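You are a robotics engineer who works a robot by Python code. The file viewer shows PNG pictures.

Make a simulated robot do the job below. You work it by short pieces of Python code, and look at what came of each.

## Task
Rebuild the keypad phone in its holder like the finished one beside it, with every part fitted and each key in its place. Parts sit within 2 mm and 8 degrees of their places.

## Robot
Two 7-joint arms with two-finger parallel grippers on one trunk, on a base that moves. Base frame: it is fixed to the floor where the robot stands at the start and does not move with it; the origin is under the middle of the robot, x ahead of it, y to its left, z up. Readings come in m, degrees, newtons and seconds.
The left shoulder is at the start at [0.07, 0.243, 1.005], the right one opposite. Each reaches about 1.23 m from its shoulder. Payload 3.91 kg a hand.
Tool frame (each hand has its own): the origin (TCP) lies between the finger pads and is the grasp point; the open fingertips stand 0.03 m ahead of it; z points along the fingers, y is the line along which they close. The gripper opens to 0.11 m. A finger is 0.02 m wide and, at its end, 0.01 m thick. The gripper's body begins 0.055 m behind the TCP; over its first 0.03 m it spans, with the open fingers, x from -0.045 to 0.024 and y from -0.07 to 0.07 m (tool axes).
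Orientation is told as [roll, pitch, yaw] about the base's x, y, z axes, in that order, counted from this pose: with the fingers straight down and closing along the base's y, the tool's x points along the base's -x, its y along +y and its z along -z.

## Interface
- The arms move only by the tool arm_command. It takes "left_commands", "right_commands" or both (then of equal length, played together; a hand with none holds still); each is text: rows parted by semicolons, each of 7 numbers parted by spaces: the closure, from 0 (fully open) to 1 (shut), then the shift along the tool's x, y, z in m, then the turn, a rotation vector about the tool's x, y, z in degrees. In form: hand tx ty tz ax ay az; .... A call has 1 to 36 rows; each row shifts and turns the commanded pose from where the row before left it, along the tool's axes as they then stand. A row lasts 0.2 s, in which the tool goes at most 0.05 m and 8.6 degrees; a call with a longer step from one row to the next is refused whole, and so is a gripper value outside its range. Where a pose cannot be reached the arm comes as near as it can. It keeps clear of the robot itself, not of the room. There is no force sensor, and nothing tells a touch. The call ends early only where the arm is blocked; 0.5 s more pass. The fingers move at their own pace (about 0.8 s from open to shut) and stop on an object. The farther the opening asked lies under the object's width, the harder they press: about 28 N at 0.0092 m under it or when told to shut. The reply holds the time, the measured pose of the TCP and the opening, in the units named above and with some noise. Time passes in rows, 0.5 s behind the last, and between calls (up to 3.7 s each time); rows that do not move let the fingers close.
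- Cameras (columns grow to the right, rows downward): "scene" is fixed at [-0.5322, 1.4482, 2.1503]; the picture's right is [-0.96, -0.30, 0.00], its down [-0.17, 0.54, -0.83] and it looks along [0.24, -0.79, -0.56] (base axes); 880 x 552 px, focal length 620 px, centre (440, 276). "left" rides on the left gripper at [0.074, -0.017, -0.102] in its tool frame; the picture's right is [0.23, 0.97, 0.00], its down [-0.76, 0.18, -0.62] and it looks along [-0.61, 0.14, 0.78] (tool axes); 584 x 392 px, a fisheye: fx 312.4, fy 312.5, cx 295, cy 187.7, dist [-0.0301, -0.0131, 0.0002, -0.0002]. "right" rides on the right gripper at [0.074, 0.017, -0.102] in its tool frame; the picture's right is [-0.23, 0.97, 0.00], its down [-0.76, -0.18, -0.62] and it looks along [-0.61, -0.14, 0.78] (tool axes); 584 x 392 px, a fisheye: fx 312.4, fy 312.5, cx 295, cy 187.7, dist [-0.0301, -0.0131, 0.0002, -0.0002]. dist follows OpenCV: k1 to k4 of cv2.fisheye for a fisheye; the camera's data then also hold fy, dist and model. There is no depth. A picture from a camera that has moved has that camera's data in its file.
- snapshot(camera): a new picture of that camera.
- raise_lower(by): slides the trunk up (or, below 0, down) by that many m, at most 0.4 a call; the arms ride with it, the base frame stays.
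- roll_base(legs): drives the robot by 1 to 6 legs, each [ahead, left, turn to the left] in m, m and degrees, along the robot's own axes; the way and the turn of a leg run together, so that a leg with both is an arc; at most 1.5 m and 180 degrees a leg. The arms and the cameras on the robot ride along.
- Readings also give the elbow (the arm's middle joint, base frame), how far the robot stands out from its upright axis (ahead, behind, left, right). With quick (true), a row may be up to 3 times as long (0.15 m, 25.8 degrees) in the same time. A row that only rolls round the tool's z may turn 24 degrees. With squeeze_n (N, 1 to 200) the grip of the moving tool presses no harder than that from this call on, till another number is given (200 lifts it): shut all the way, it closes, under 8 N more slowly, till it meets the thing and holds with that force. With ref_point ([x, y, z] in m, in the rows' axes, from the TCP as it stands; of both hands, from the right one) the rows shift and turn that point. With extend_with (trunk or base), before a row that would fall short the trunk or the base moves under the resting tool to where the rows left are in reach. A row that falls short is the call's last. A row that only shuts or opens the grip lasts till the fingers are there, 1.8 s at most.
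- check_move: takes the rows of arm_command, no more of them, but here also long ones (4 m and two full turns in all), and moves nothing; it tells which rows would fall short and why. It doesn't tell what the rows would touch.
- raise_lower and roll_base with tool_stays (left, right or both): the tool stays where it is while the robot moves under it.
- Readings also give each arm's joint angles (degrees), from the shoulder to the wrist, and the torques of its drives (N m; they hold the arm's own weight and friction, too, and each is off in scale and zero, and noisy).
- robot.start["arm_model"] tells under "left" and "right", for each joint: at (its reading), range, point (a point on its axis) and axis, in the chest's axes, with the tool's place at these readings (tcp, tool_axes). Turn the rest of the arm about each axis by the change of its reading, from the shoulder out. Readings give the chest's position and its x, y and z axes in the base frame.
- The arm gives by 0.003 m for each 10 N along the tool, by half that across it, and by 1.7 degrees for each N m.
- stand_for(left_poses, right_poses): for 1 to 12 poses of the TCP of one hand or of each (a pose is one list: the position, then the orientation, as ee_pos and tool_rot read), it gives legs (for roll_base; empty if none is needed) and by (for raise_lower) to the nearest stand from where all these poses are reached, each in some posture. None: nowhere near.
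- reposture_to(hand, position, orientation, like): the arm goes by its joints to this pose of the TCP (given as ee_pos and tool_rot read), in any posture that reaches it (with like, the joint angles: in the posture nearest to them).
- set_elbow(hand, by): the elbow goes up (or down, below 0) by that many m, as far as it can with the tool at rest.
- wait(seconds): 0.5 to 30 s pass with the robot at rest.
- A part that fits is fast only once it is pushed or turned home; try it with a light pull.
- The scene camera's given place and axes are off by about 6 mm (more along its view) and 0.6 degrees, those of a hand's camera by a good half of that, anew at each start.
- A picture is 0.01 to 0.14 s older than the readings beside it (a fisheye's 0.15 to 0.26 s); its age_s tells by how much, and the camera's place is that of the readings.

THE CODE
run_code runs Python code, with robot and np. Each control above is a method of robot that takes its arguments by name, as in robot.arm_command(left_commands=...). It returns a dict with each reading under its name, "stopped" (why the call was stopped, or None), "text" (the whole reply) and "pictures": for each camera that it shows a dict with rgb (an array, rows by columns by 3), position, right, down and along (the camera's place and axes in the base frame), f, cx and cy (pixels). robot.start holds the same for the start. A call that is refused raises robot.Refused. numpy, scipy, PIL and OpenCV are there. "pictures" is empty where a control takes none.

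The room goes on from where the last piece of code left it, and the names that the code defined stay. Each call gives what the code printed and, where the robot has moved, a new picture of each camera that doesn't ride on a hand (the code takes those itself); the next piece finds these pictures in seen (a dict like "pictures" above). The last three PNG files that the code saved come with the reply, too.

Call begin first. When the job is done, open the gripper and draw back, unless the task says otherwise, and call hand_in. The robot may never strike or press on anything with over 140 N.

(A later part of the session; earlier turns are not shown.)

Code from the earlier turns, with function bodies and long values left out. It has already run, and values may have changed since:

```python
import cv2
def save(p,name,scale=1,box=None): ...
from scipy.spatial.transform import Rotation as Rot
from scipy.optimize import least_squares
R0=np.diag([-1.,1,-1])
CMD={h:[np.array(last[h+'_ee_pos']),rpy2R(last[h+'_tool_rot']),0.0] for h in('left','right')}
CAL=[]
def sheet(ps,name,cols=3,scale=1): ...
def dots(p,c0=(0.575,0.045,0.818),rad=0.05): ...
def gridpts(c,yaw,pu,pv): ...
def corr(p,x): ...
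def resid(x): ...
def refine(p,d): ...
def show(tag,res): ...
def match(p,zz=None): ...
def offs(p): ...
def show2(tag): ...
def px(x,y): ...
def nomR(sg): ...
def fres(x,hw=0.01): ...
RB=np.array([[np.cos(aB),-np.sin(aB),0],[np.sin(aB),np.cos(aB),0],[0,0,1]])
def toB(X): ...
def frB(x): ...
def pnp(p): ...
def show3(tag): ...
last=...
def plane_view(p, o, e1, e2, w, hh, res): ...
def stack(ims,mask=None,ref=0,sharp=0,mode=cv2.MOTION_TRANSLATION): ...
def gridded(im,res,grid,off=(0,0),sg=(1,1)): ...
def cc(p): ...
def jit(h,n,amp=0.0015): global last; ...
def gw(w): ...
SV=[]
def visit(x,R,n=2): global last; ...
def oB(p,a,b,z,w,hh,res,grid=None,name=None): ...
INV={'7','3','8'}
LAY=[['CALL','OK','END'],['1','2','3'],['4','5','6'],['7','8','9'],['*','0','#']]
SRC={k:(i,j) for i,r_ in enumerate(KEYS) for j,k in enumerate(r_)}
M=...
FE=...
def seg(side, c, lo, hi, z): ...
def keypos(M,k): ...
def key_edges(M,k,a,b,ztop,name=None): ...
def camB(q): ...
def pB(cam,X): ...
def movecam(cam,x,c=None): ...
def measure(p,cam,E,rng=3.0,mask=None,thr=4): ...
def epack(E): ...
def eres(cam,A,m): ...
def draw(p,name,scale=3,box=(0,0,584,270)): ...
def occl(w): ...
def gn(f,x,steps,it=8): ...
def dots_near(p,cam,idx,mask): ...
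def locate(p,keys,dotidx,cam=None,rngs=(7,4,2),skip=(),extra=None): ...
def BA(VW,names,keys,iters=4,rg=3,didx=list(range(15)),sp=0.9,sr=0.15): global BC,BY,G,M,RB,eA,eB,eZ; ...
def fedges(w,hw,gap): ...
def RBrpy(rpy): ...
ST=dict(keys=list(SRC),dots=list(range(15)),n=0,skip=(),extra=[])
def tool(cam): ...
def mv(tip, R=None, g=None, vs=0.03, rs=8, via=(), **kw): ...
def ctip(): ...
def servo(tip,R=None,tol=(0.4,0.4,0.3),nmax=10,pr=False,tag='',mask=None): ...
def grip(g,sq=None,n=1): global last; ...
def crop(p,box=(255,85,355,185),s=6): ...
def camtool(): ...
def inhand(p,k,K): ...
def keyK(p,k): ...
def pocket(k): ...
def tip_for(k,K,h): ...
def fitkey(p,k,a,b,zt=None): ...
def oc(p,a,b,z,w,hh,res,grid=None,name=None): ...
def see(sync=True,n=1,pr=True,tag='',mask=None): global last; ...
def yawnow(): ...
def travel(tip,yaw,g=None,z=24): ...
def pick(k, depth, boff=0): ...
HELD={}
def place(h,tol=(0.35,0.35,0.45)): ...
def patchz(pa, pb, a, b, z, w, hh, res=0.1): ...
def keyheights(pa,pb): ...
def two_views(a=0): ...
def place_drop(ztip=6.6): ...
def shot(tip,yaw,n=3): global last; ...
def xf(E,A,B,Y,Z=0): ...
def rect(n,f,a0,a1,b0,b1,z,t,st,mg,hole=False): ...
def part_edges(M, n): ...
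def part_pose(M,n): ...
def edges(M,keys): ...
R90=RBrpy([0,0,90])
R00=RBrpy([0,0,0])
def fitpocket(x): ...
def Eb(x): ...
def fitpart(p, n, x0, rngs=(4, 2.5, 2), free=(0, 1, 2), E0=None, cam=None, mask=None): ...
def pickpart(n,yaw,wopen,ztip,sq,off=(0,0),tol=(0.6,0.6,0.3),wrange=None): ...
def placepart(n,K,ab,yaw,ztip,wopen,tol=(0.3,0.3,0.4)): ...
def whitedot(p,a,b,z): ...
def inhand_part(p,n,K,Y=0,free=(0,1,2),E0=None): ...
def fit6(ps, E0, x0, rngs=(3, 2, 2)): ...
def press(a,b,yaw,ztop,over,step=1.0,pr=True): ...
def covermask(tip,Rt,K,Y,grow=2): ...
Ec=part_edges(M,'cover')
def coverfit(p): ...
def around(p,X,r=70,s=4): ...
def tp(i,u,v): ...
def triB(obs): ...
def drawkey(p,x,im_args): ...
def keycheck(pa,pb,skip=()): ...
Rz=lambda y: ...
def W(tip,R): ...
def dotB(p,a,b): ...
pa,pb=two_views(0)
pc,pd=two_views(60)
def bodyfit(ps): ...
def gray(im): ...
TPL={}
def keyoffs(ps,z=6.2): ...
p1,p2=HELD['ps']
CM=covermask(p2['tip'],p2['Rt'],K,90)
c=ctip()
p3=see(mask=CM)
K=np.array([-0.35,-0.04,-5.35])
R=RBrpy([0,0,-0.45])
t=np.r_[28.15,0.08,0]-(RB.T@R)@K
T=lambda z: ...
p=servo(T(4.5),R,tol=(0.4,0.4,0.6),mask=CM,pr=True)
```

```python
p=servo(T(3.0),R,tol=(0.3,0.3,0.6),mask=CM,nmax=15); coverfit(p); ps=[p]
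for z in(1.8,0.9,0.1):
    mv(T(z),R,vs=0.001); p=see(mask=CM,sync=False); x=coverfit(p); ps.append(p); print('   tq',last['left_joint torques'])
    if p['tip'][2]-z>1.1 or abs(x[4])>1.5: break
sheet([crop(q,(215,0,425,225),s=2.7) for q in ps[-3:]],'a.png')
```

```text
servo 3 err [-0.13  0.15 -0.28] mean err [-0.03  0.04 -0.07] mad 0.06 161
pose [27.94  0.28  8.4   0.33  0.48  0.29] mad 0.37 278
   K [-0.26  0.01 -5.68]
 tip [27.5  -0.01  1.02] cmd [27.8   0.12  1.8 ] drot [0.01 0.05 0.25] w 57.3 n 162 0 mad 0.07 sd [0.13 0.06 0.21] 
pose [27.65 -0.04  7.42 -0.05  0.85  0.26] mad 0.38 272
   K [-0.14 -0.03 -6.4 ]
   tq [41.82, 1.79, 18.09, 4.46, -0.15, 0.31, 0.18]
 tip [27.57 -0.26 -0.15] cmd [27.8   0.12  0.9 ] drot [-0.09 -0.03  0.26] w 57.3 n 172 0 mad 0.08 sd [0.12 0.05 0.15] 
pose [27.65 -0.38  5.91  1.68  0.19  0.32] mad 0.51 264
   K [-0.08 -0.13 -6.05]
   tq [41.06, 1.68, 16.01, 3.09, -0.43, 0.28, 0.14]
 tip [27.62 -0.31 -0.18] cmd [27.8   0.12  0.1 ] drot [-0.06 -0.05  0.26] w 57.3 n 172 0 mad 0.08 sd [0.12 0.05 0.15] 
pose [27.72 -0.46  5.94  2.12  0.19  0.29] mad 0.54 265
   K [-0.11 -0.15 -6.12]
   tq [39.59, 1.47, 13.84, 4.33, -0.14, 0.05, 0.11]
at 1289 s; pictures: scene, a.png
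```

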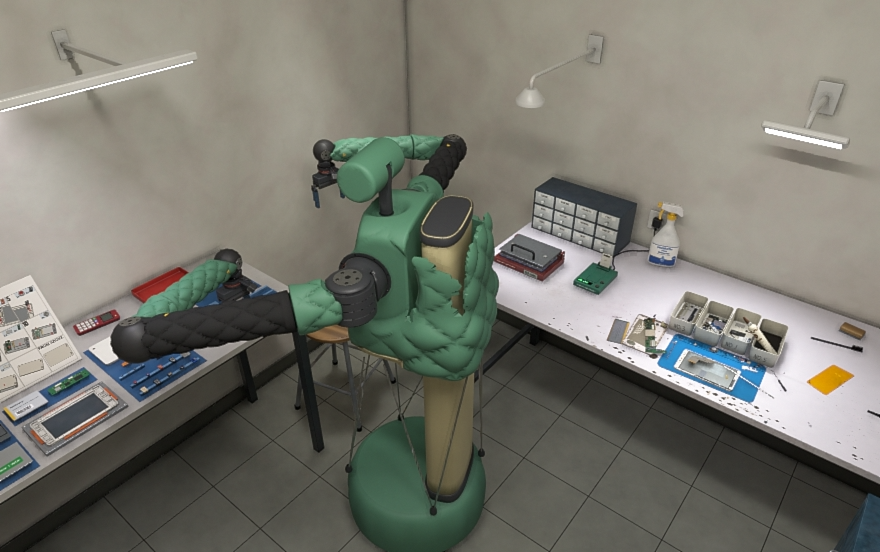

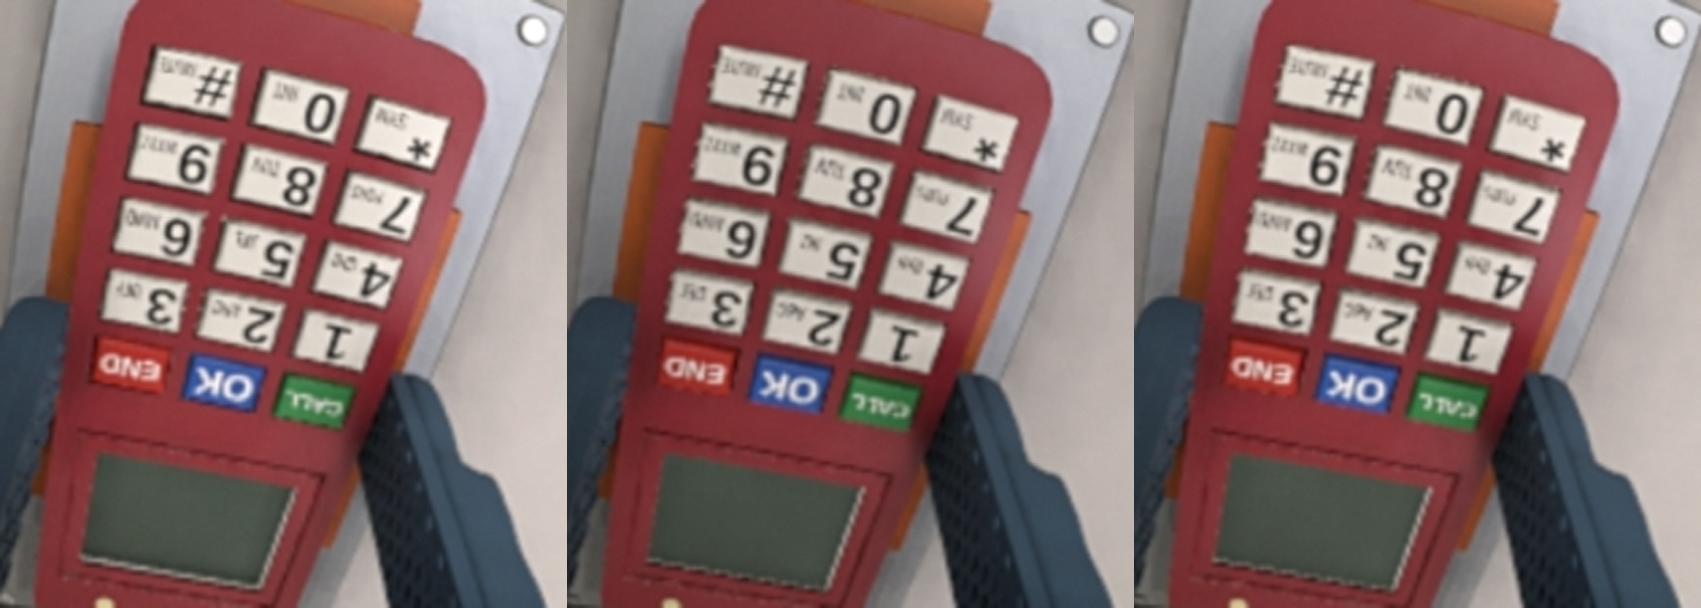

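```python
ps=[]
Eo=[e for e in Ec if e[0]!='hole']
for z in(-0.7,-1.5,-2.3,-3.0):
    mv(T(z)+[-0.1,-0.1,0],R,vs=0.001); p=see(mask=CM,sync=False); ps.append(p); print('   tq',last['left_joint torques'])
    X=p['tip']+p['Rt']@K; x,md,nn=fitpart(p,'cover',[X[0],X[1],0,X[2]],E0=Eo,free=(0,1,2,3),rngs=(2,2)); print('   cover',x.round(2),round(md,2),nn)
sheet([crop(q,(215,0,425,225),s=2.7) for q in ps[-3:]],'a.png')
```

```text
tip [27.66 -0.37 -0.17] cmd [27.7   0.02 -0.7 ] drot [-0.06 -0.06  0.26] w 57.3 n 171 0 mad 0.09 sd [0.13 0.06 0.15] 
   tq [39.07, 1.46, 15.18, 4.02, -0.25, 0.07, 0.27]
   cover [27.35 -0.4   0.22  5.97] 0.27 71
 tip [27.66 -0.4  -0.19] cmd [27.7   0.02 -1.5 ] drot [-0.05 -0.05  0.25] w 57.3 n 171 0 mad 0.07 sd [0.13 0.06 0.15] 
   tq [38.32, 0.77, 13.09, 3.51, -0.15, -0.03, 0.29]
   cover [27.45 -0.45  0.23  5.87] 0.28 71
 tip [27.68 -0.46 -0.17] cmd [27.7   0.02 -2.3 ] drot [-0.05 -0.06  0.25] w 57.3 n 171 0 mad 0.07 sd [0.13 0.06 0.15] 
   tq [37.2, 1.7, 13.49, 3.98, -0.05, 0.06, 0.17]
   cover [27.34 -0.5   0.19  6.01] 0.23 71
 tip [27.69 -0.47 -0.17] cmd [27.7   0.02 -3.  ] drot [-0.04 -0.06  0.23] w 57.3 n 171 0 mad 0.07 sd [0.13 0.06 0.15] 
   tq [37.84, 1.3, 13.95, 3.89, -0.13, -0.07, 0.12]
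   cover [27.48 -0.51  0.2   5.89] 0.26 71
at 1292 s; pictures: scene, a.png
```

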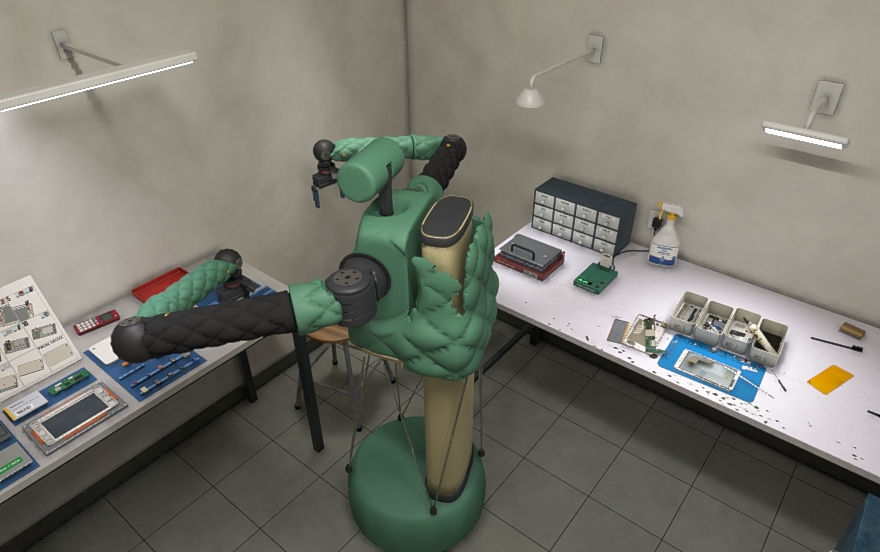

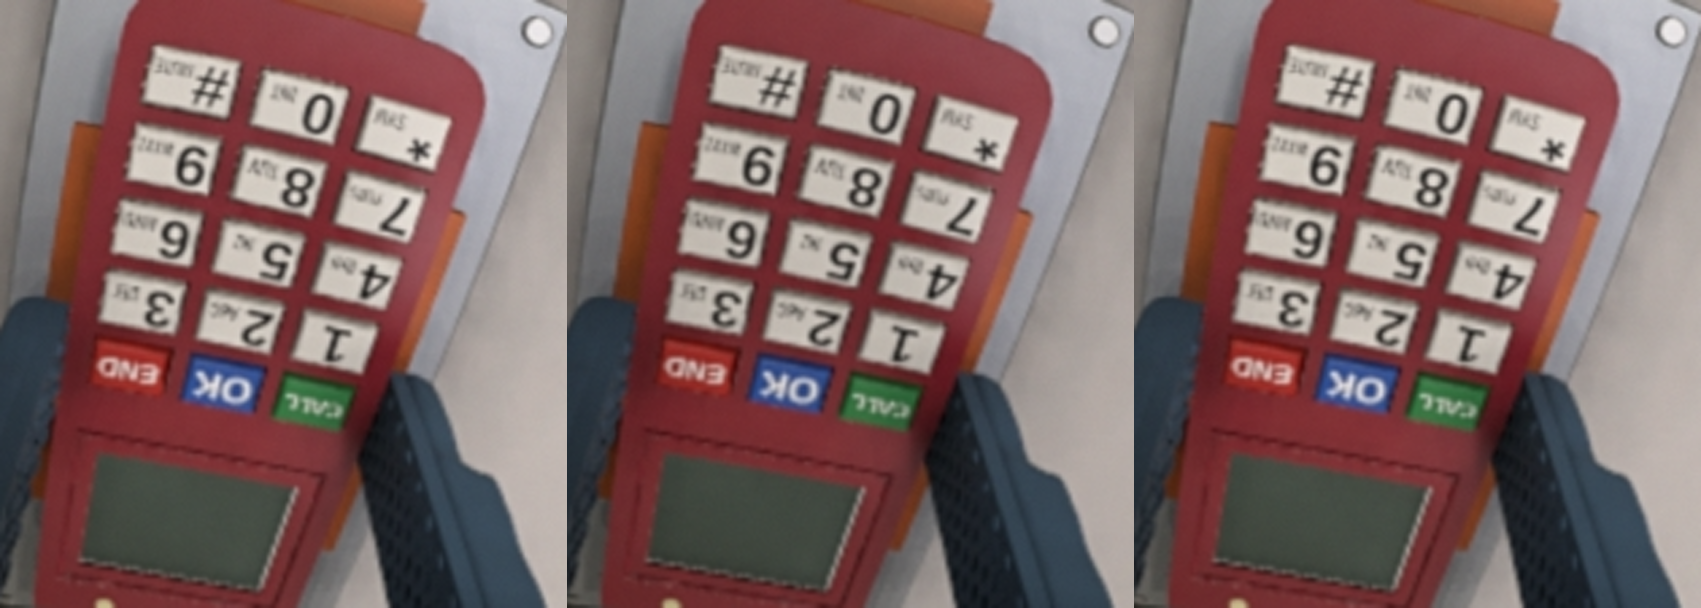

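```python
mv([27.7,-0.3,-0.4],R,vs=0.001); see(mask=CM,sync=False)
grip(gw(0.070)); mv([27.7,-0.3,22],R,vs=0.004)
ST['extra']=[]
def phone_views():
    ps=[]
    for tip,yaw in([[28,0,22],90],[[28,0,22],270]):
        travel(tip,yaw,0.0); ps.append(see(n=3))
    return ps
pa,pb=phone_views()
def coverstate(pa,pb):
    x=fit6([pa,pb],Eo,[27.7,-0.3,5.2,0,0,0])
    print('dot',patchz(pa,pb,87.5,-13.3,4.5,7,7),'grille',patchz(pa,pb,87.5,5.5,4.5,14,7)); keycheck(pa,pb); return x
coverstate(pa,pb)
sheet([oc(pa,28,0,5.2,76,156,0.15,10),oc(pb,28,0,5.2,76,156,0.15,10)],'a.png',2)
```

```text
tip [27.76 -0.47 -0.15] cmd [27.7 -0.3 -0.4] drot [-0.02 -0.03  0.23] w 57.3 n 171 0 mad 0.07 sd [0.13 0.06 0.15] 
 tip [28.3  -1.29 19.74] cmd [28.  0. 22.] drot [-0.09  0.15 -0.02] w 109.7 n 197 0 mad 0.06 sd [0.08 0.07 0.09] 
 tip [28.81  0.29 23.34] cmd [28.  0. 22.] drot [ 0.13  0.11 -0.28] w 109.7 n 195 0 mad 0.09 sd [0.08 0.07 0.13] 
pose [28.19 -0.73  4.55  0.61 -0.33  0.29] mad 0.21 200
dot (4.4, 0.91) grille (2.5, 0.68)
{'CALL': (6.0, 0.95), 'OK': (6.0, 0.97), 'END': (5.8, 0.94), '1': (5.8, 0.94), '2': (5.8, 0.87), '3': (5.9, 0.96), '4': (5.8, 0.93), '5': (5.8, 0.86), '6': (5.9, 0.96), '7': (5.8, 0.92), '8': (5.8, 0.87), '9': (5.9, 0.96), '*': (5.7, 0.9), '0': (5.8, 0.91), '#': (5.8, 0.9)}
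at 1305 s; pictures: scene, a.png
```

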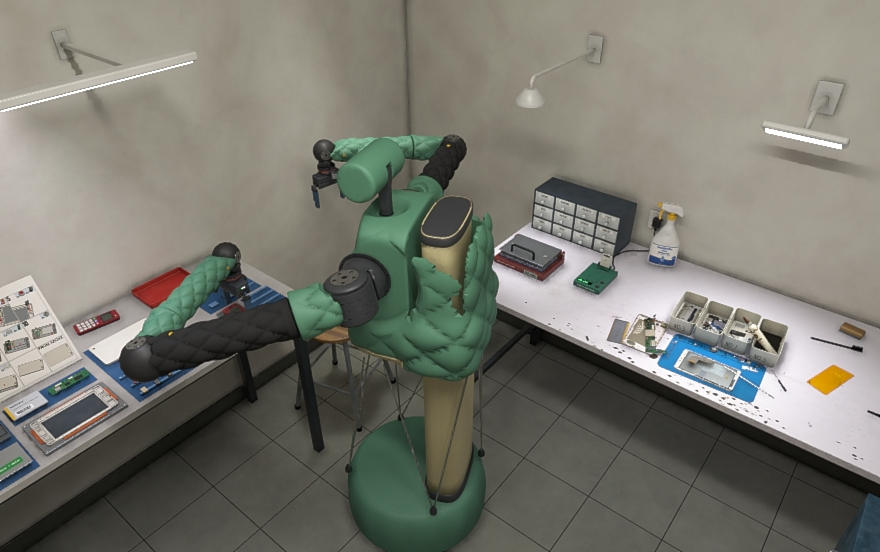

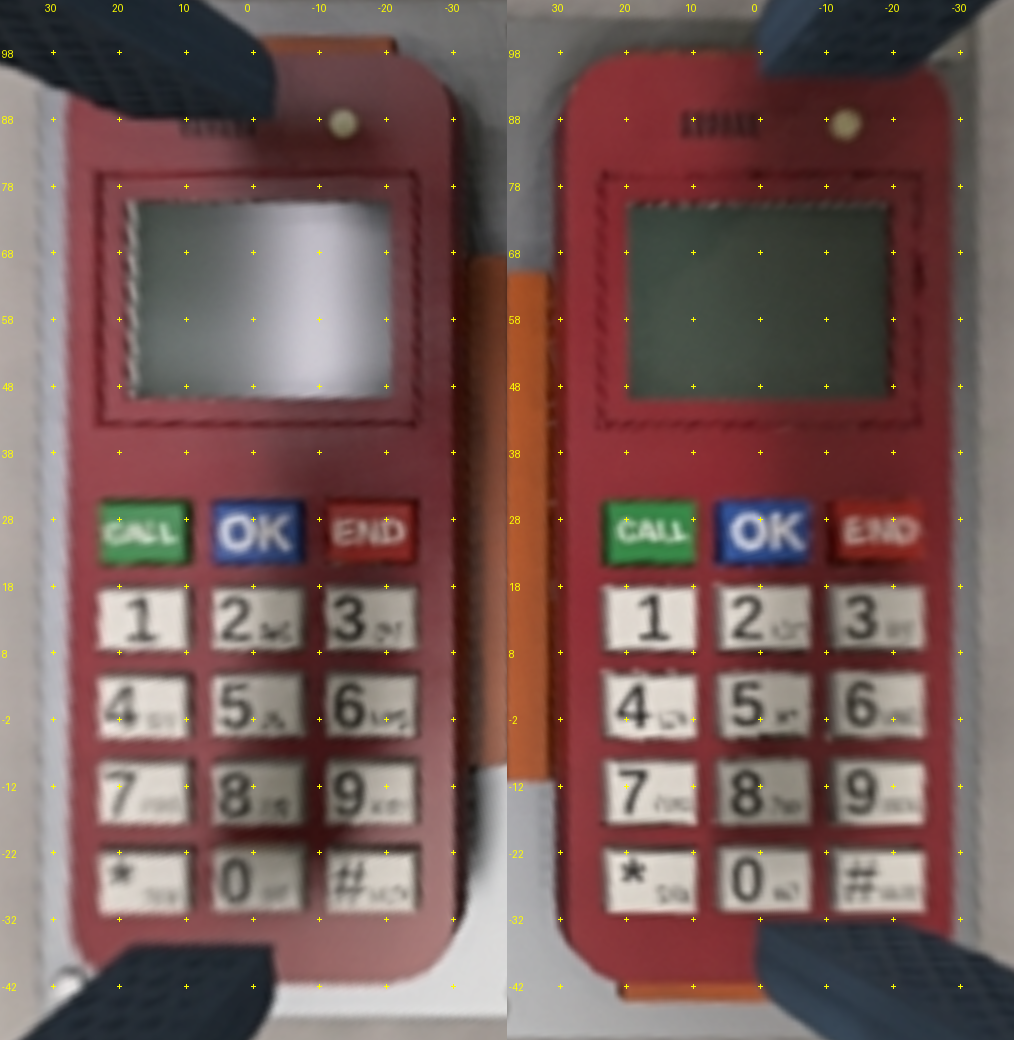

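```python
R=RBrpy([0,0,0.2]); travel([27.9,-0.4,16],0.2,gw(0.068)); K=np.array([0,0,-5.0])
CM=covermask(np.array([27.9,-0.4,0]),RB.T@R,np.array([0,0,-5.]),0,grow=4)
see(mask=CM); mv([27.9,-0.4,7],R,vs=0.004); see(mask=CM); mv([27.9,-0.4,2],R,vs=0.004); see(mask=CM)
p0=servo([27.9,-0.45,-0.5],R,tol=(0.7,0.3,0.5),mask=CM,nmax=15)
print(grip(1.0,20)); p1=see(mask=CM,sync=False); c=ctip(); tq1=last['left_joint torques']
mv([c[0],c[1],p1['tip'][2]+2.0],R,vs=0.0007); p2=see(mask=CM,sync=False); print(tq1,last['left_joint torques'])
def pshift(pA,pB_,box):
    A=gray(pA['rgb'])[box[1]:box[3],box[0]:box[2]]; B=gray(pB_['rgb'])[box[1]:box[3],box[0]:box[2]]; W_=np.eye(2,3,dtype=np.float32)
    _,W_=cv2.findTransformECC(A,B,W_,cv2.MOTION_TRANSLATION,(3,100,1e-6),None,3); return W_[:,2].round(2)
def boxat(p,X,hw,hh): u=pB(p['cam'],np.array(X,float)).round().astype(int); return (u[0]-hw,u[1]-hh,u[0]+hw,u[1]+hh)
print('key 2 in the picture',pshift(p1,p2,boxat(p1,[13,2.5,6.2],7,6)),'key 1',pshift(p1,p2,boxat(p1,[13,17,6.2],7,6)),'OK',pshift(p1,p2,boxat(p1,[26,0,6.2],11,5)),'screw',pshift(p1,p2,boxat(p1,[-48,36.5,-8],9,8)))
sheet([crop(q,(215,0,425,225),s=4) for q in(p1,p2)],'a.png',2)
```

```text
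tip [27.14 -1.11 15.18] cmd [27.9 -0.4 16. ] drot [ 0.33 -0.28  0.21] w 67.8 n 191 0 mad 0.07 sd [0.16 0.06 0.33] 
 tip [29.22 -0.11  7.42] cmd [27.9 -0.4  7. ] drot [0.01 0.03 0.21] w 67.8 n 171 0 mad 0.06 sd [0.16 0.07 0.31] 
 tip [28.54 -0.77  1.49] cmd [27.9 -0.4  2. ] drot [-0.03  0.    0.23] w 67.8 n 163 0 mad 0.07 sd [0.17 0.06 0.3 ] 
 servo 12 err [ 0.57 -0.03 -0.25] mean err [ 0.14 -0.01 -0.06] mad 0.08 160
0.0572
 tip [28.47 -0.42 -1.18] cmd [28.04 -0.46 -0.56] drot [-0.25  0.14  0.27] w 57.2 n 165 0 mad 0.08 sd [0.16 0.06 0.16] 
 tip [28.15 -0.4   0.8 ] cmd [28.04 -0.46  0.82] drot [-0.17  0.06  0.22] w 57.2 n 157 0 mad 0.07 sd [0.17 0.07 0.32] 
[42.35, 1.95, 17.44, 4.83, -0.26, -0.07, -0.01] [42.25, 1.83, 17.42, 4.49, 0.06, 0.04, 0.22]
key 2 in the picture [ 0.01 -0.03] key 1 [ 0.02 -0.01] OK [ 0.03 -0.03] screw [-1.2   0.09]
at 1336 s; pictures: scene, a.png
```

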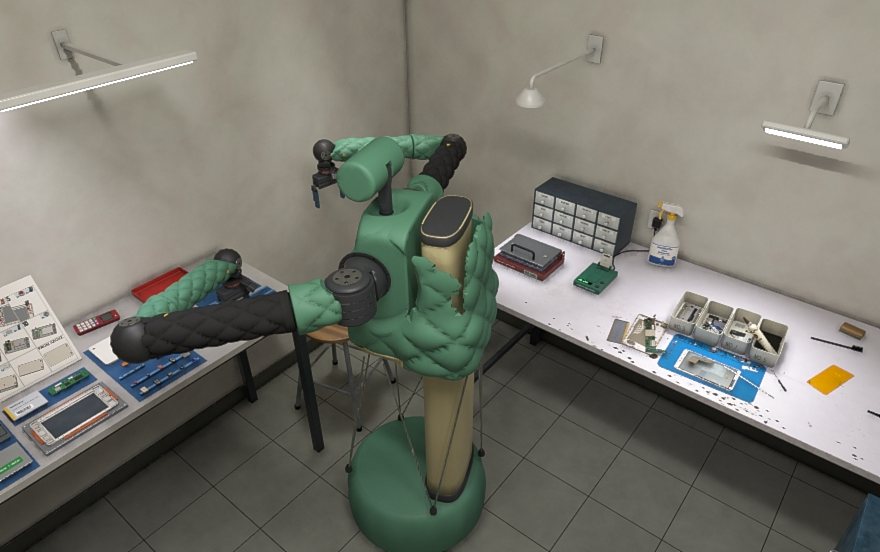

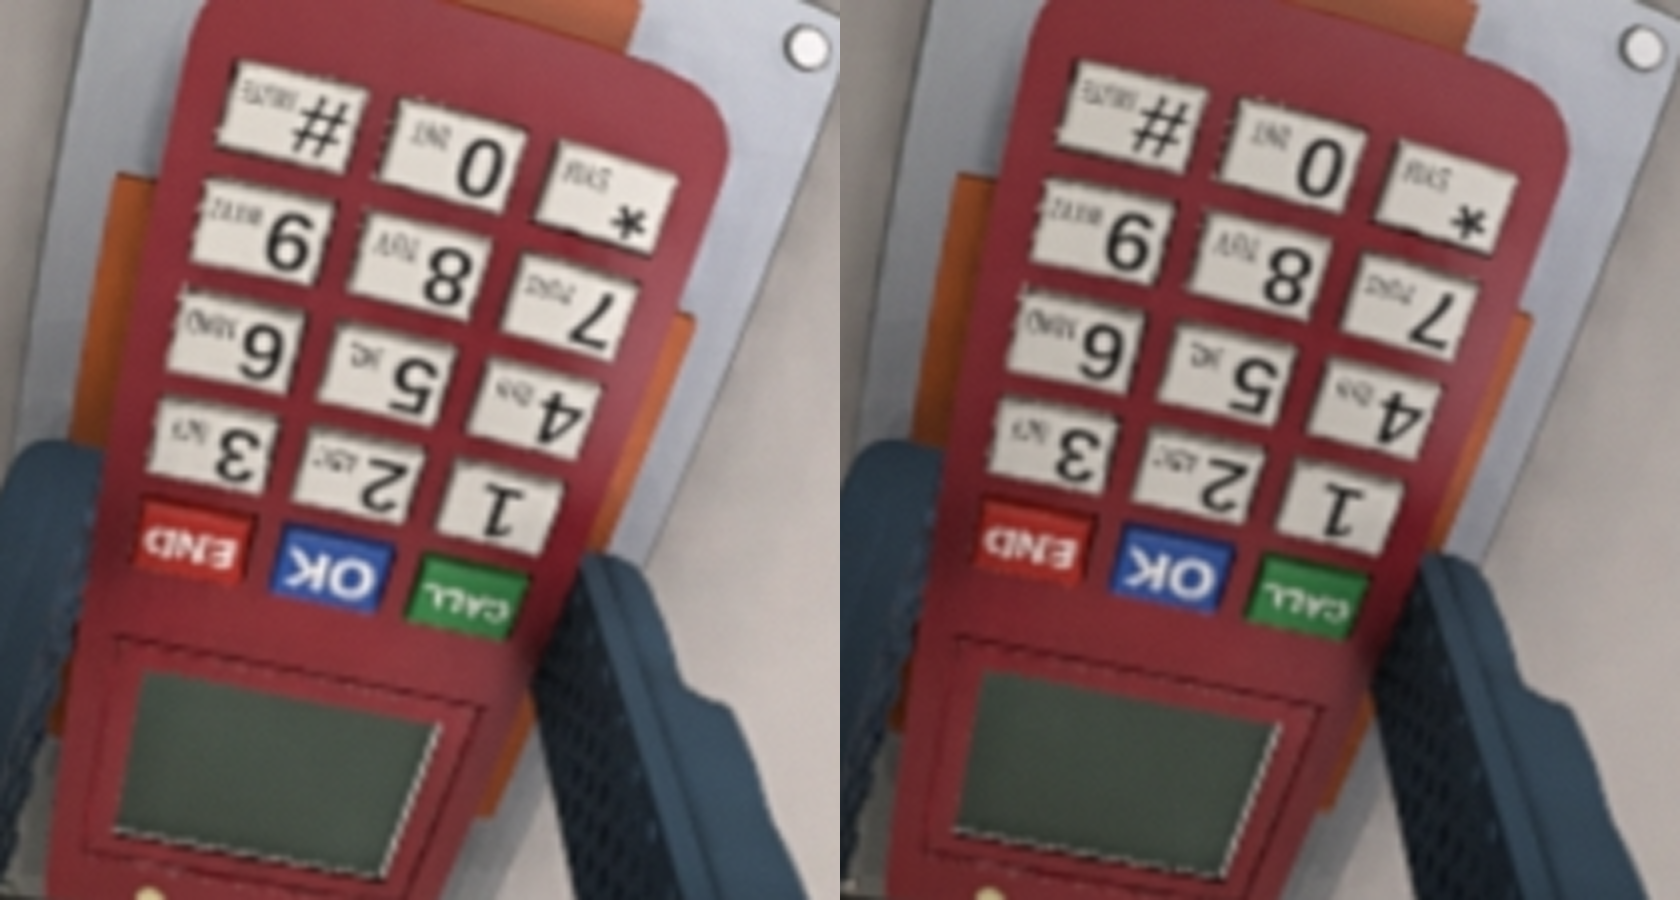

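```python
for z in(-0.2,-1.2,-2.7,-4.2,-5.7):
    mv([28.3,-0.35,z],R,vs=0.0007); p=see(mask=CM,sync=False)
print('key 2 in the picture',pshift(p1,p,boxat(p1,[13,2.5,6.2],7,6)))
mv([28.3,-0.35,-1.4],R,vs=0.001); see(mask=CM,sync=False)
grip(gw(0.070)); mv([28.3,-0.35,22],R,vs=0.004)
def phone_views(a=28):
    ps={}
    for yaw in ((270,90) if yawnow()>180 else (90,270)):
        travel([a,0,22],yaw,0.0); ps[yaw]=see(n=3)
    return ps[90],ps[270]
pa,pb=phone_views(45); xc=coverstate(pa,pb)
travel([75,0,22],180); pe=see(n=3); travel([70,0,22],0); pf=see(n=3)
sheet([oc(q,62,0,5.0,64,56,0.08,5) for q in(pa,pb,pe,pf)],'a.png',2)
```

```text
tip [28.72 -0.18 -1.04] cmd [28.3  -0.35 -0.2 ] drot [-0.3   0.17  0.23] w 57.2 n 163 0 mad 0.08 sd [0.16 0.06 0.18] 
 tip [28.67 -0.23 -1.08] cmd [28.3  -0.35 -1.2 ] drot [-0.23  0.12  0.2 ] w 57.2 n 164 0 mad 0.09 sd [0.16 0.06 0.18] 
 tip [28.33  0.41 -0.73] cmd [28.3  -0.35 -2.7 ] drot [-0.04  0.11  0.21] w 57.2 n 156 0 mad 0.06 sd [0.18 0.07 0.32] 
 tip [28.48  0.45 -0.72] cmd [28.3  -0.35 -4.2 ] drot [-0.05  0.14  0.21] w 57.2 n 156 0 mad 0.05 sd [0.18 0.07 0.33] 
 tip [28.51  0.36 -0.9 ] cmd [28.3  -0.35 -5.7 ] drot [-0.06  0.07  0.22] w 57.2 n 157 0 mad 0.07 sd [0.18 0.07 0.31] 
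key 2 in the picture [-0.02  0.04]
 tip [28.63  0.48 -0.52] cmd [28.3  -0.35 -1.4 ] drot [-0.16  0.2   0.22] w 57.2 n 156 0 mad 0.05 sd [0.17 0.07 0.32] 
 tip [44.92 -0.52 21.48] cmd [45.  0. 22.] drot [-0.33 -0.09  0.1 ] w 110.1 n 221 0 mad 0.10 sd [0.07 0.06 0.08] 
 tip [45.66  1.8  21.57] cmd [45.  0. 22.] drot [-0.03  0.26 -0.31] w 110.1 n 173 0 mad 0.10 sd [0.08 0.07 0.11] 
pose [28.48  0.34  4.36 -0.53 -0.3   0.3 ] mad 0.22 196
dot (4.5, 0.97) grille (4.4, 0.94)
{'CALL': (5.7, 0.93), 'OK': (5.9, 0.97), 'END': (5.8, 0.95), '1': (5.7, 0.95), '2': (5.7, 0.86), '3': (5.8, 0.95), '4': (5.7, 0.95), '5': (5.6, 0.89), '6': (5.9, 0.95), '7': (5.6, 0.93), '8': (5.8, 0.35), '9': (5.9, 0.55), '*': (5.9, 0.06), '0': (8.0, -0.41), '#': (3.5, -0.15)}
 tip [75.82 -1.83 22.2 ] cmd [75. -0. 22.] drot [0.03 0.2  0.  ] w 110.1 n 327 0 mad 0.12 sd [0.06 0.05 0.13] 
 tip [69.72  0.63 22.05] cmd [70. -0. 22.] drot [-0.08 -0.46  0.11] w 110.1 n 264 0 mad 0.09 sd [0.11 0.05 0.14]
at 1365 s; pictures: scene, a.png
```

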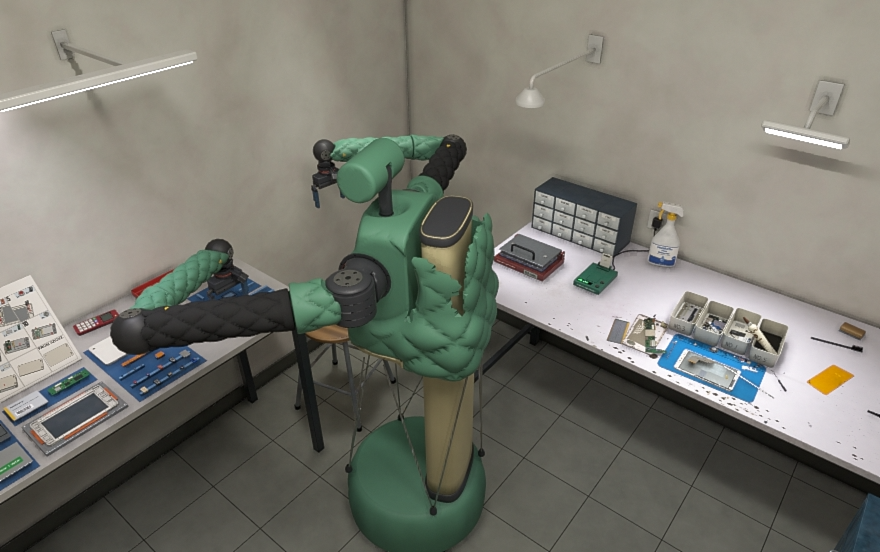

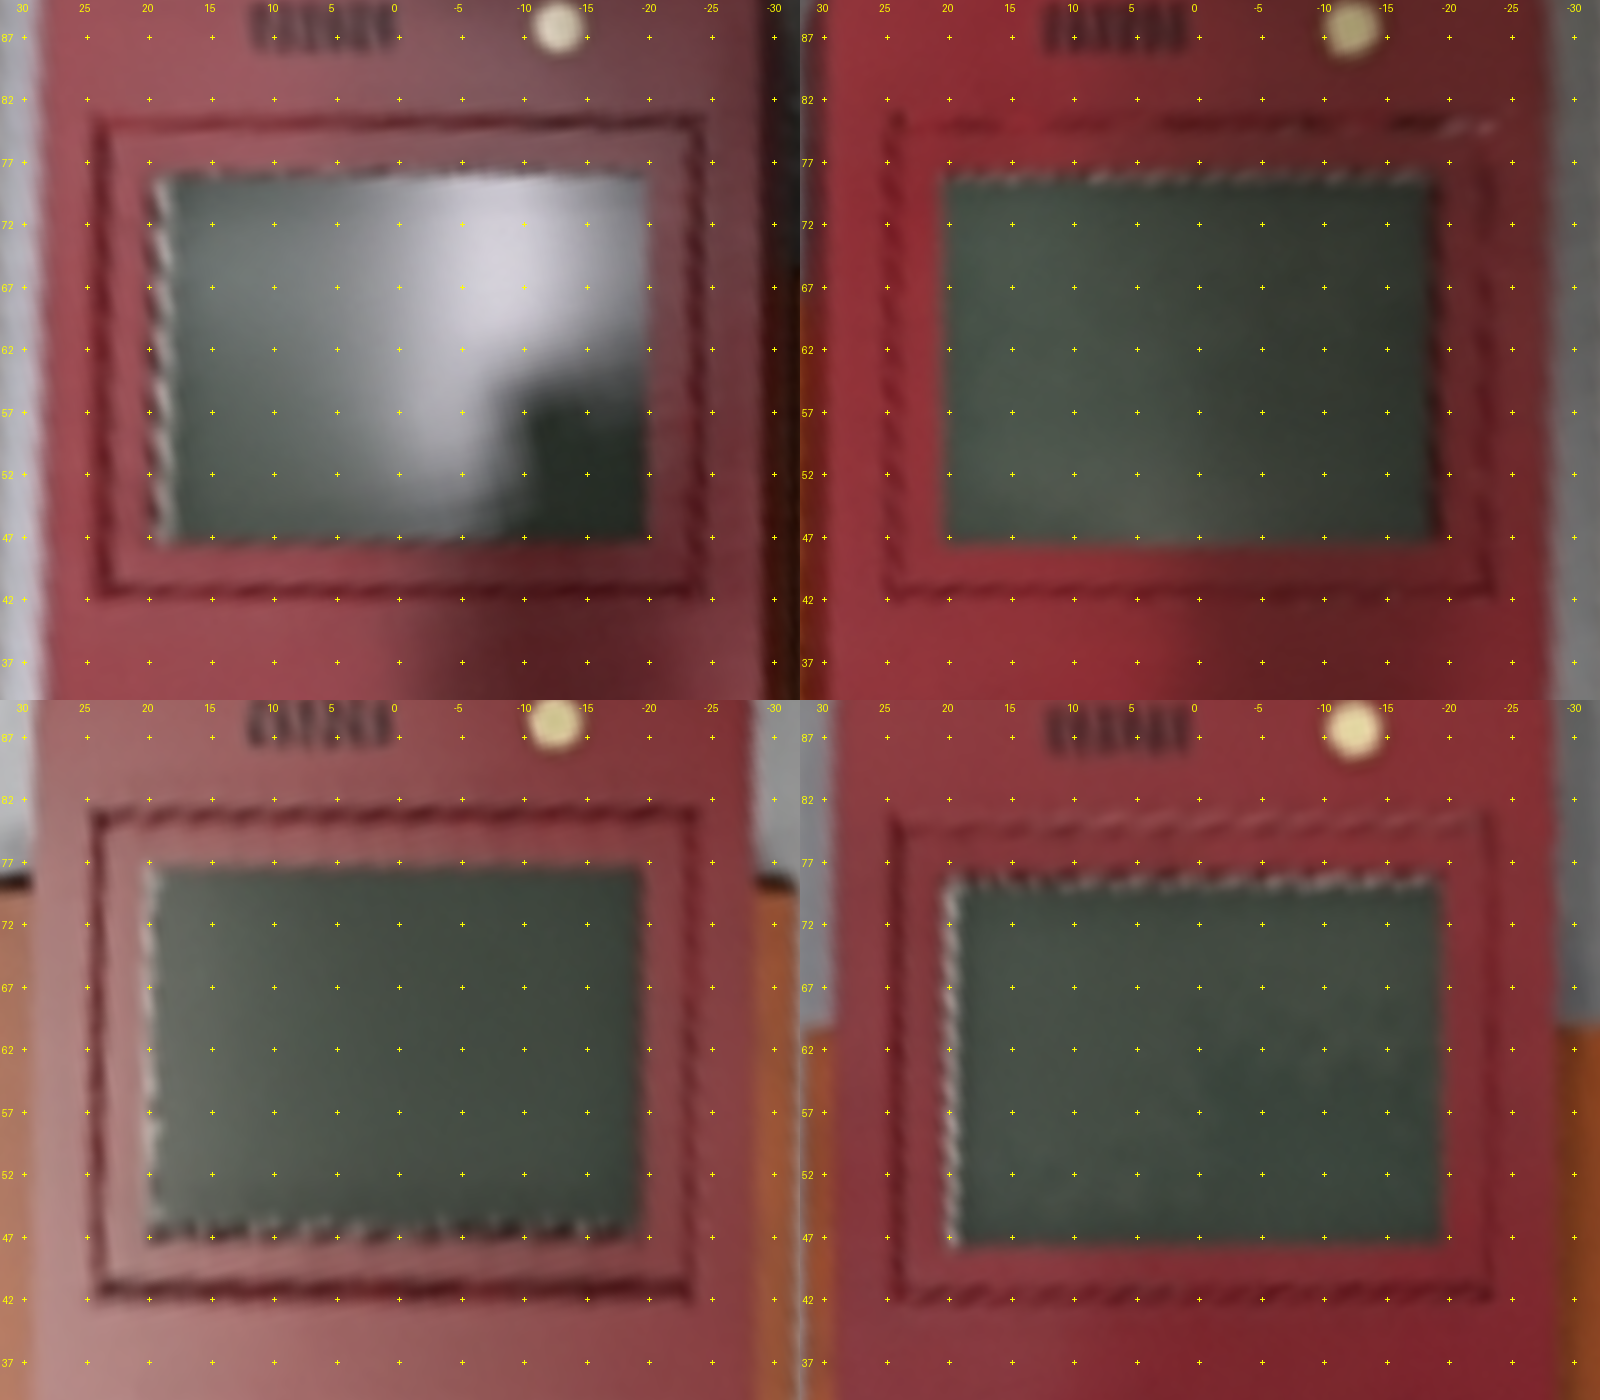

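```python
def smask(grow=4):
    t=ctip(); Rt=RB.T@CMD['left'][1]; return covermask(t,Rt,(np.array([28.45,0.35,4.9])-t)@Rt,0.3,grow)
for q in(pa,pb,pe,pf):
    q['mask']=covermask(q['tip'],q['Rt'],(np.array([28.45,0.35,4.9])-q['tip'])@q['Rt'],0.3,3); locate(q,ST['keys'],[],skip=ST['skip']); t_,_=tool(q['cam']); print((t_-q['tip']).round(2),q['loc']['n'])
xc=fit6([pa,pb,pe,pf],Eo,[28.4,0.3,4.7,0,0,0.3]); print(patchz(pa,pb,87.8,-12.5,4.5,7,7),patchz(pa,pb,13,0,5.5,11.5,7.5))
K=pickpart('lens',0,0.054,-9.2,4,tol=(0.6,0.5,0.3)); p1,p2=HELD['ps']
c=ctip(); mv([c[0],c[1],-5],R00,vs=0.002); mv([c[0],c[1],14],R00,vs=0.008); p3=see()
for p in(p2,p3): inhand_part(p,'lens',K)
sheet([crop(p,(200,50,420,220),s=2.6) for p in(p1,p2,p3)],'a.png')
```

```text
[ 0.09 -0.07  0.25] 179
[0.09 0.02 0.3 ] 116
[-0.02  0.01  0.  ] 303
[ 0.01 -0.01  0.09] 233
pose [28.52  0.35  4.67 -0.41 -0.23  0.25] mad 0.26 329
(4.7, 0.97) (6.0, 0.86)
pick lens servo 2 err [0.43 0.3  0.1 ] mean err [0.11 0.07 0.03] mad 0.11 249
 tip [168.79 -50.37  -8.37] cmd [168.22 -49.98  -9.17] drot [0.07 0.19 0.01] w 45.7 n 177 0 mad 0.09 sd [0.04 0.07 0.1 ] 
 part at [168.97 -50.22  -0.23  -7.71] 0.09 52 was [168.11 -50.05   0.    -7.71]
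 K [-0.18  0.15 -0.66]
 tip [168.16 -50.61  14.74] cmd [168.36 -50.08  14.  ] drot [ 0.11  0.21 -0.  ] w 45.7 n 183 0 mad 0.10 sd [0.05 0.1  0.11] 
 fit [168.97 -50.22  -0.23  -7.71] 0.1 52 K [-0.18  0.15 -0.66] yaw in hand -0.25
 fit [168.39 -50.48  -0.32  15.4 ] 0.11 52 K [-0.22  0.13 -0.66] yaw in hand -0.32
at 1378 s; pictures: scene, a.png
```

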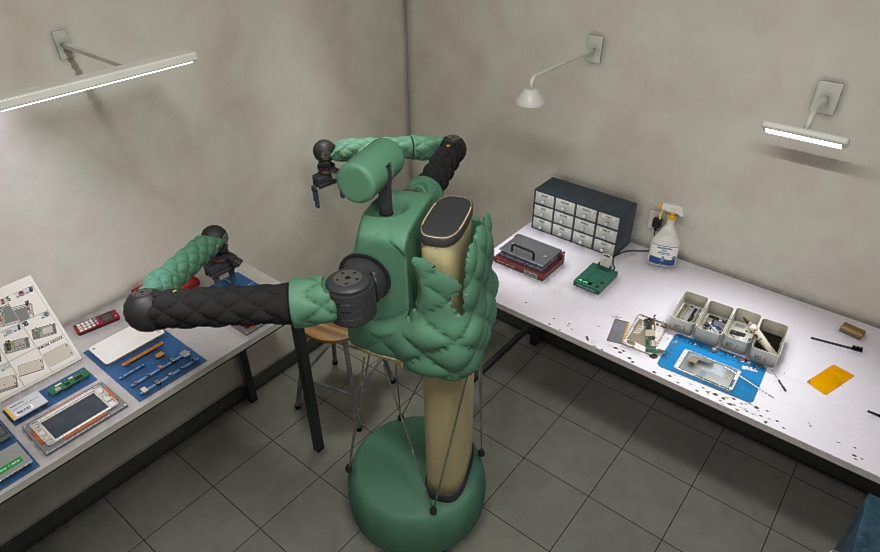

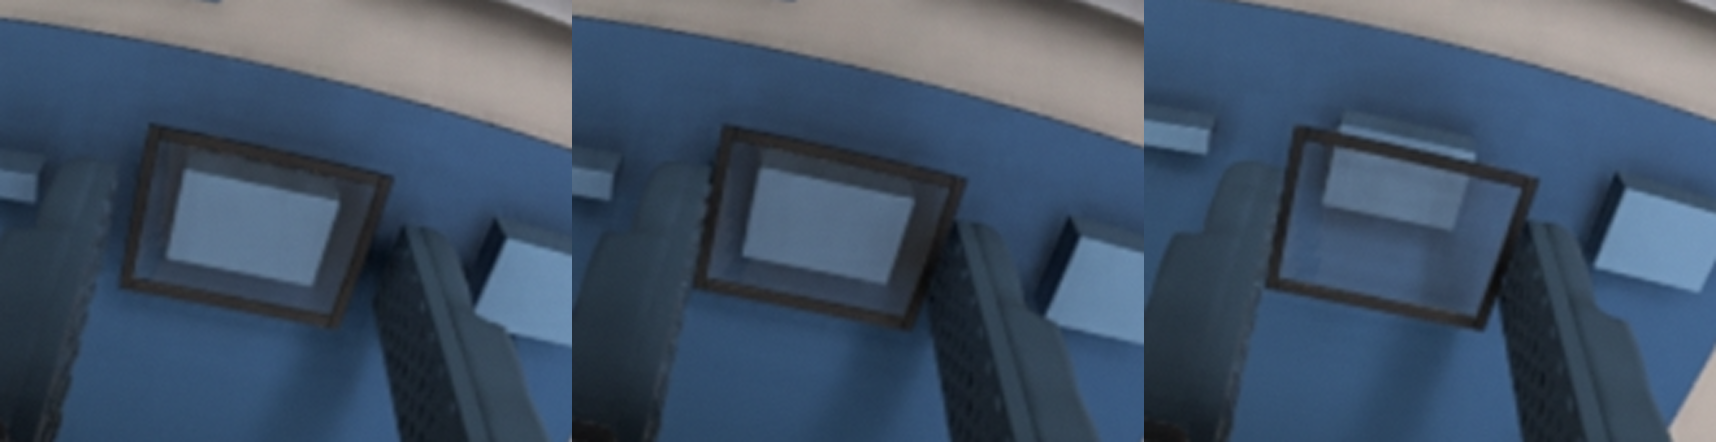

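```python
K=np.array([0.22,0.12,-1.35]); R=RBrpy([0,0,0.55]); t=np.r_[61.5,0.48,0]-(RB.T@R)@K; T=lambda z:np.r_[t[:2],z]
travel(T(20),0.55); see(mask=smask(6))
for z in(13,10,8.5,7.5): mv(T(z),R,vs=0.004); p=see(mask=smask())
mv(T(6.5),R,vs=0.002)
p5=servo(T(6.4),R,tol=(0.3,0.3,0.4),mask=smask(),nmax=25); print(p5['Rt'][:,1])
save(p5,'a.png',5,(200,40,420,220))
grip(gw(0.052)); p6=see(mask=smask()); c=ctip(); mv([c[0],c[1],22],R,vs=0.004)
pa,pb=phone_views(61); travel([75,0,22],180); pe=see(n=3); travel([70,0,22],0); pf=see(n=3)
def remask(ps):
    for q in ps:
        q['mask']=covermask(q['tip'],q['Rt'],(np.array([28.45,0.35,4.9])-q['tip'])@q['Rt'],0.3,3); locate(q,ST['keys'],[],skip=ST['skip'])
remask([pa,pb,pe,pf])
FE['nr']=np.array([-1.,0,0]); El=[(n,sd,'nr',cs,st) for n,sd,f,cs,st in part_edges(M,'lens')]
fit6([pa,pb,pe,pf],El,[61.5,0.5,6,0,0,0.3])
sheet([oc(q,62,0,6.0,64,56,0.08,5) for q in(pa,pb,pe,pf)],'b.png',2)
```

```text
tip [61.7   0.59 19.79] cmd [61.72  0.36 20.  ] drot [0.04 0.18 0.02] w 45.7 n 207 0 mad 0.07 sd [0.16 0.06 0.29] 
 tip [61.36 -0.39 12.5 ] cmd [61.72  0.36 13.  ] drot [0.   0.17 0.01] w 45.7 n 218 0 mad 0.09 sd [0.15 0.05 0.16] 
 tip [61.71  0.01 10.54] cmd [61.72  0.36 10.  ] drot [0.09 0.19 0.05] w 45.7 n 207 0 mad 0.06 sd [0.16 0.06 0.28] 
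 tip [60.94  0.48  9.18] cmd [61.72  0.36  8.5 ] drot [0.07 0.22 0.03] w 45.7 n 206 0 mad 0.07 sd [0.16 0.06 0.28] 
 tip [61.98  1.14  7.4 ] cmd [61.72  0.36  7.5 ] drot [0.09 0.21 0.03] w 45.7 n 209 0 mad 0.06 sd [0.16 0.06 0.27] 
 servo 8 err [ 0.06 -0.23  0.35] mean err [ 0.01 -0.06  0.09] mad 0.06 207
[-0.0102  1.     -0.0002]
 tip [61.7  -0.22  6.1 ] cmd [61.74  0.31  6.49] drot [0.05 0.21 0.03] w 51.7 n 212 0 mad 0.08 sd [0.15 0.05 0.17] 
 tip [61.54 -0.47 20.86] cmd [61. -0. 22.] drot [-0.49  0.01 -0.18] w 110.0 n 195 0 mad 0.11 sd [0.06 0.07 0.08] 
 tip [62.02  0.87 22.66] cmd [61. -0. 22.] drot [ 0.17 -0.06  0.14] w 110.0 n 163 0 mad 0.06 sd [0.08 0.07 0.1 ] 
 tip [76.06 -0.94 22.78] cmd [75. -0. 22.] drot [ 0.2   0.23 -0.17] w 110.0 n 296 0 mad 0.12 sd [0.07 0.06 0.14] 
 tip [68.44 -1.43 20.59] cmd [70. -0. 22.] drot [-0.04 -0.11 -0.08] w 110.0 n 228 0 mad 0.08 sd [0.12 0.06 0.14] 
pose [60.88 -0.27  6.61  1.8  -0.7   0.35] mad 0.32 285
at 1416 s; pictures: scene, a.png, b.png
```

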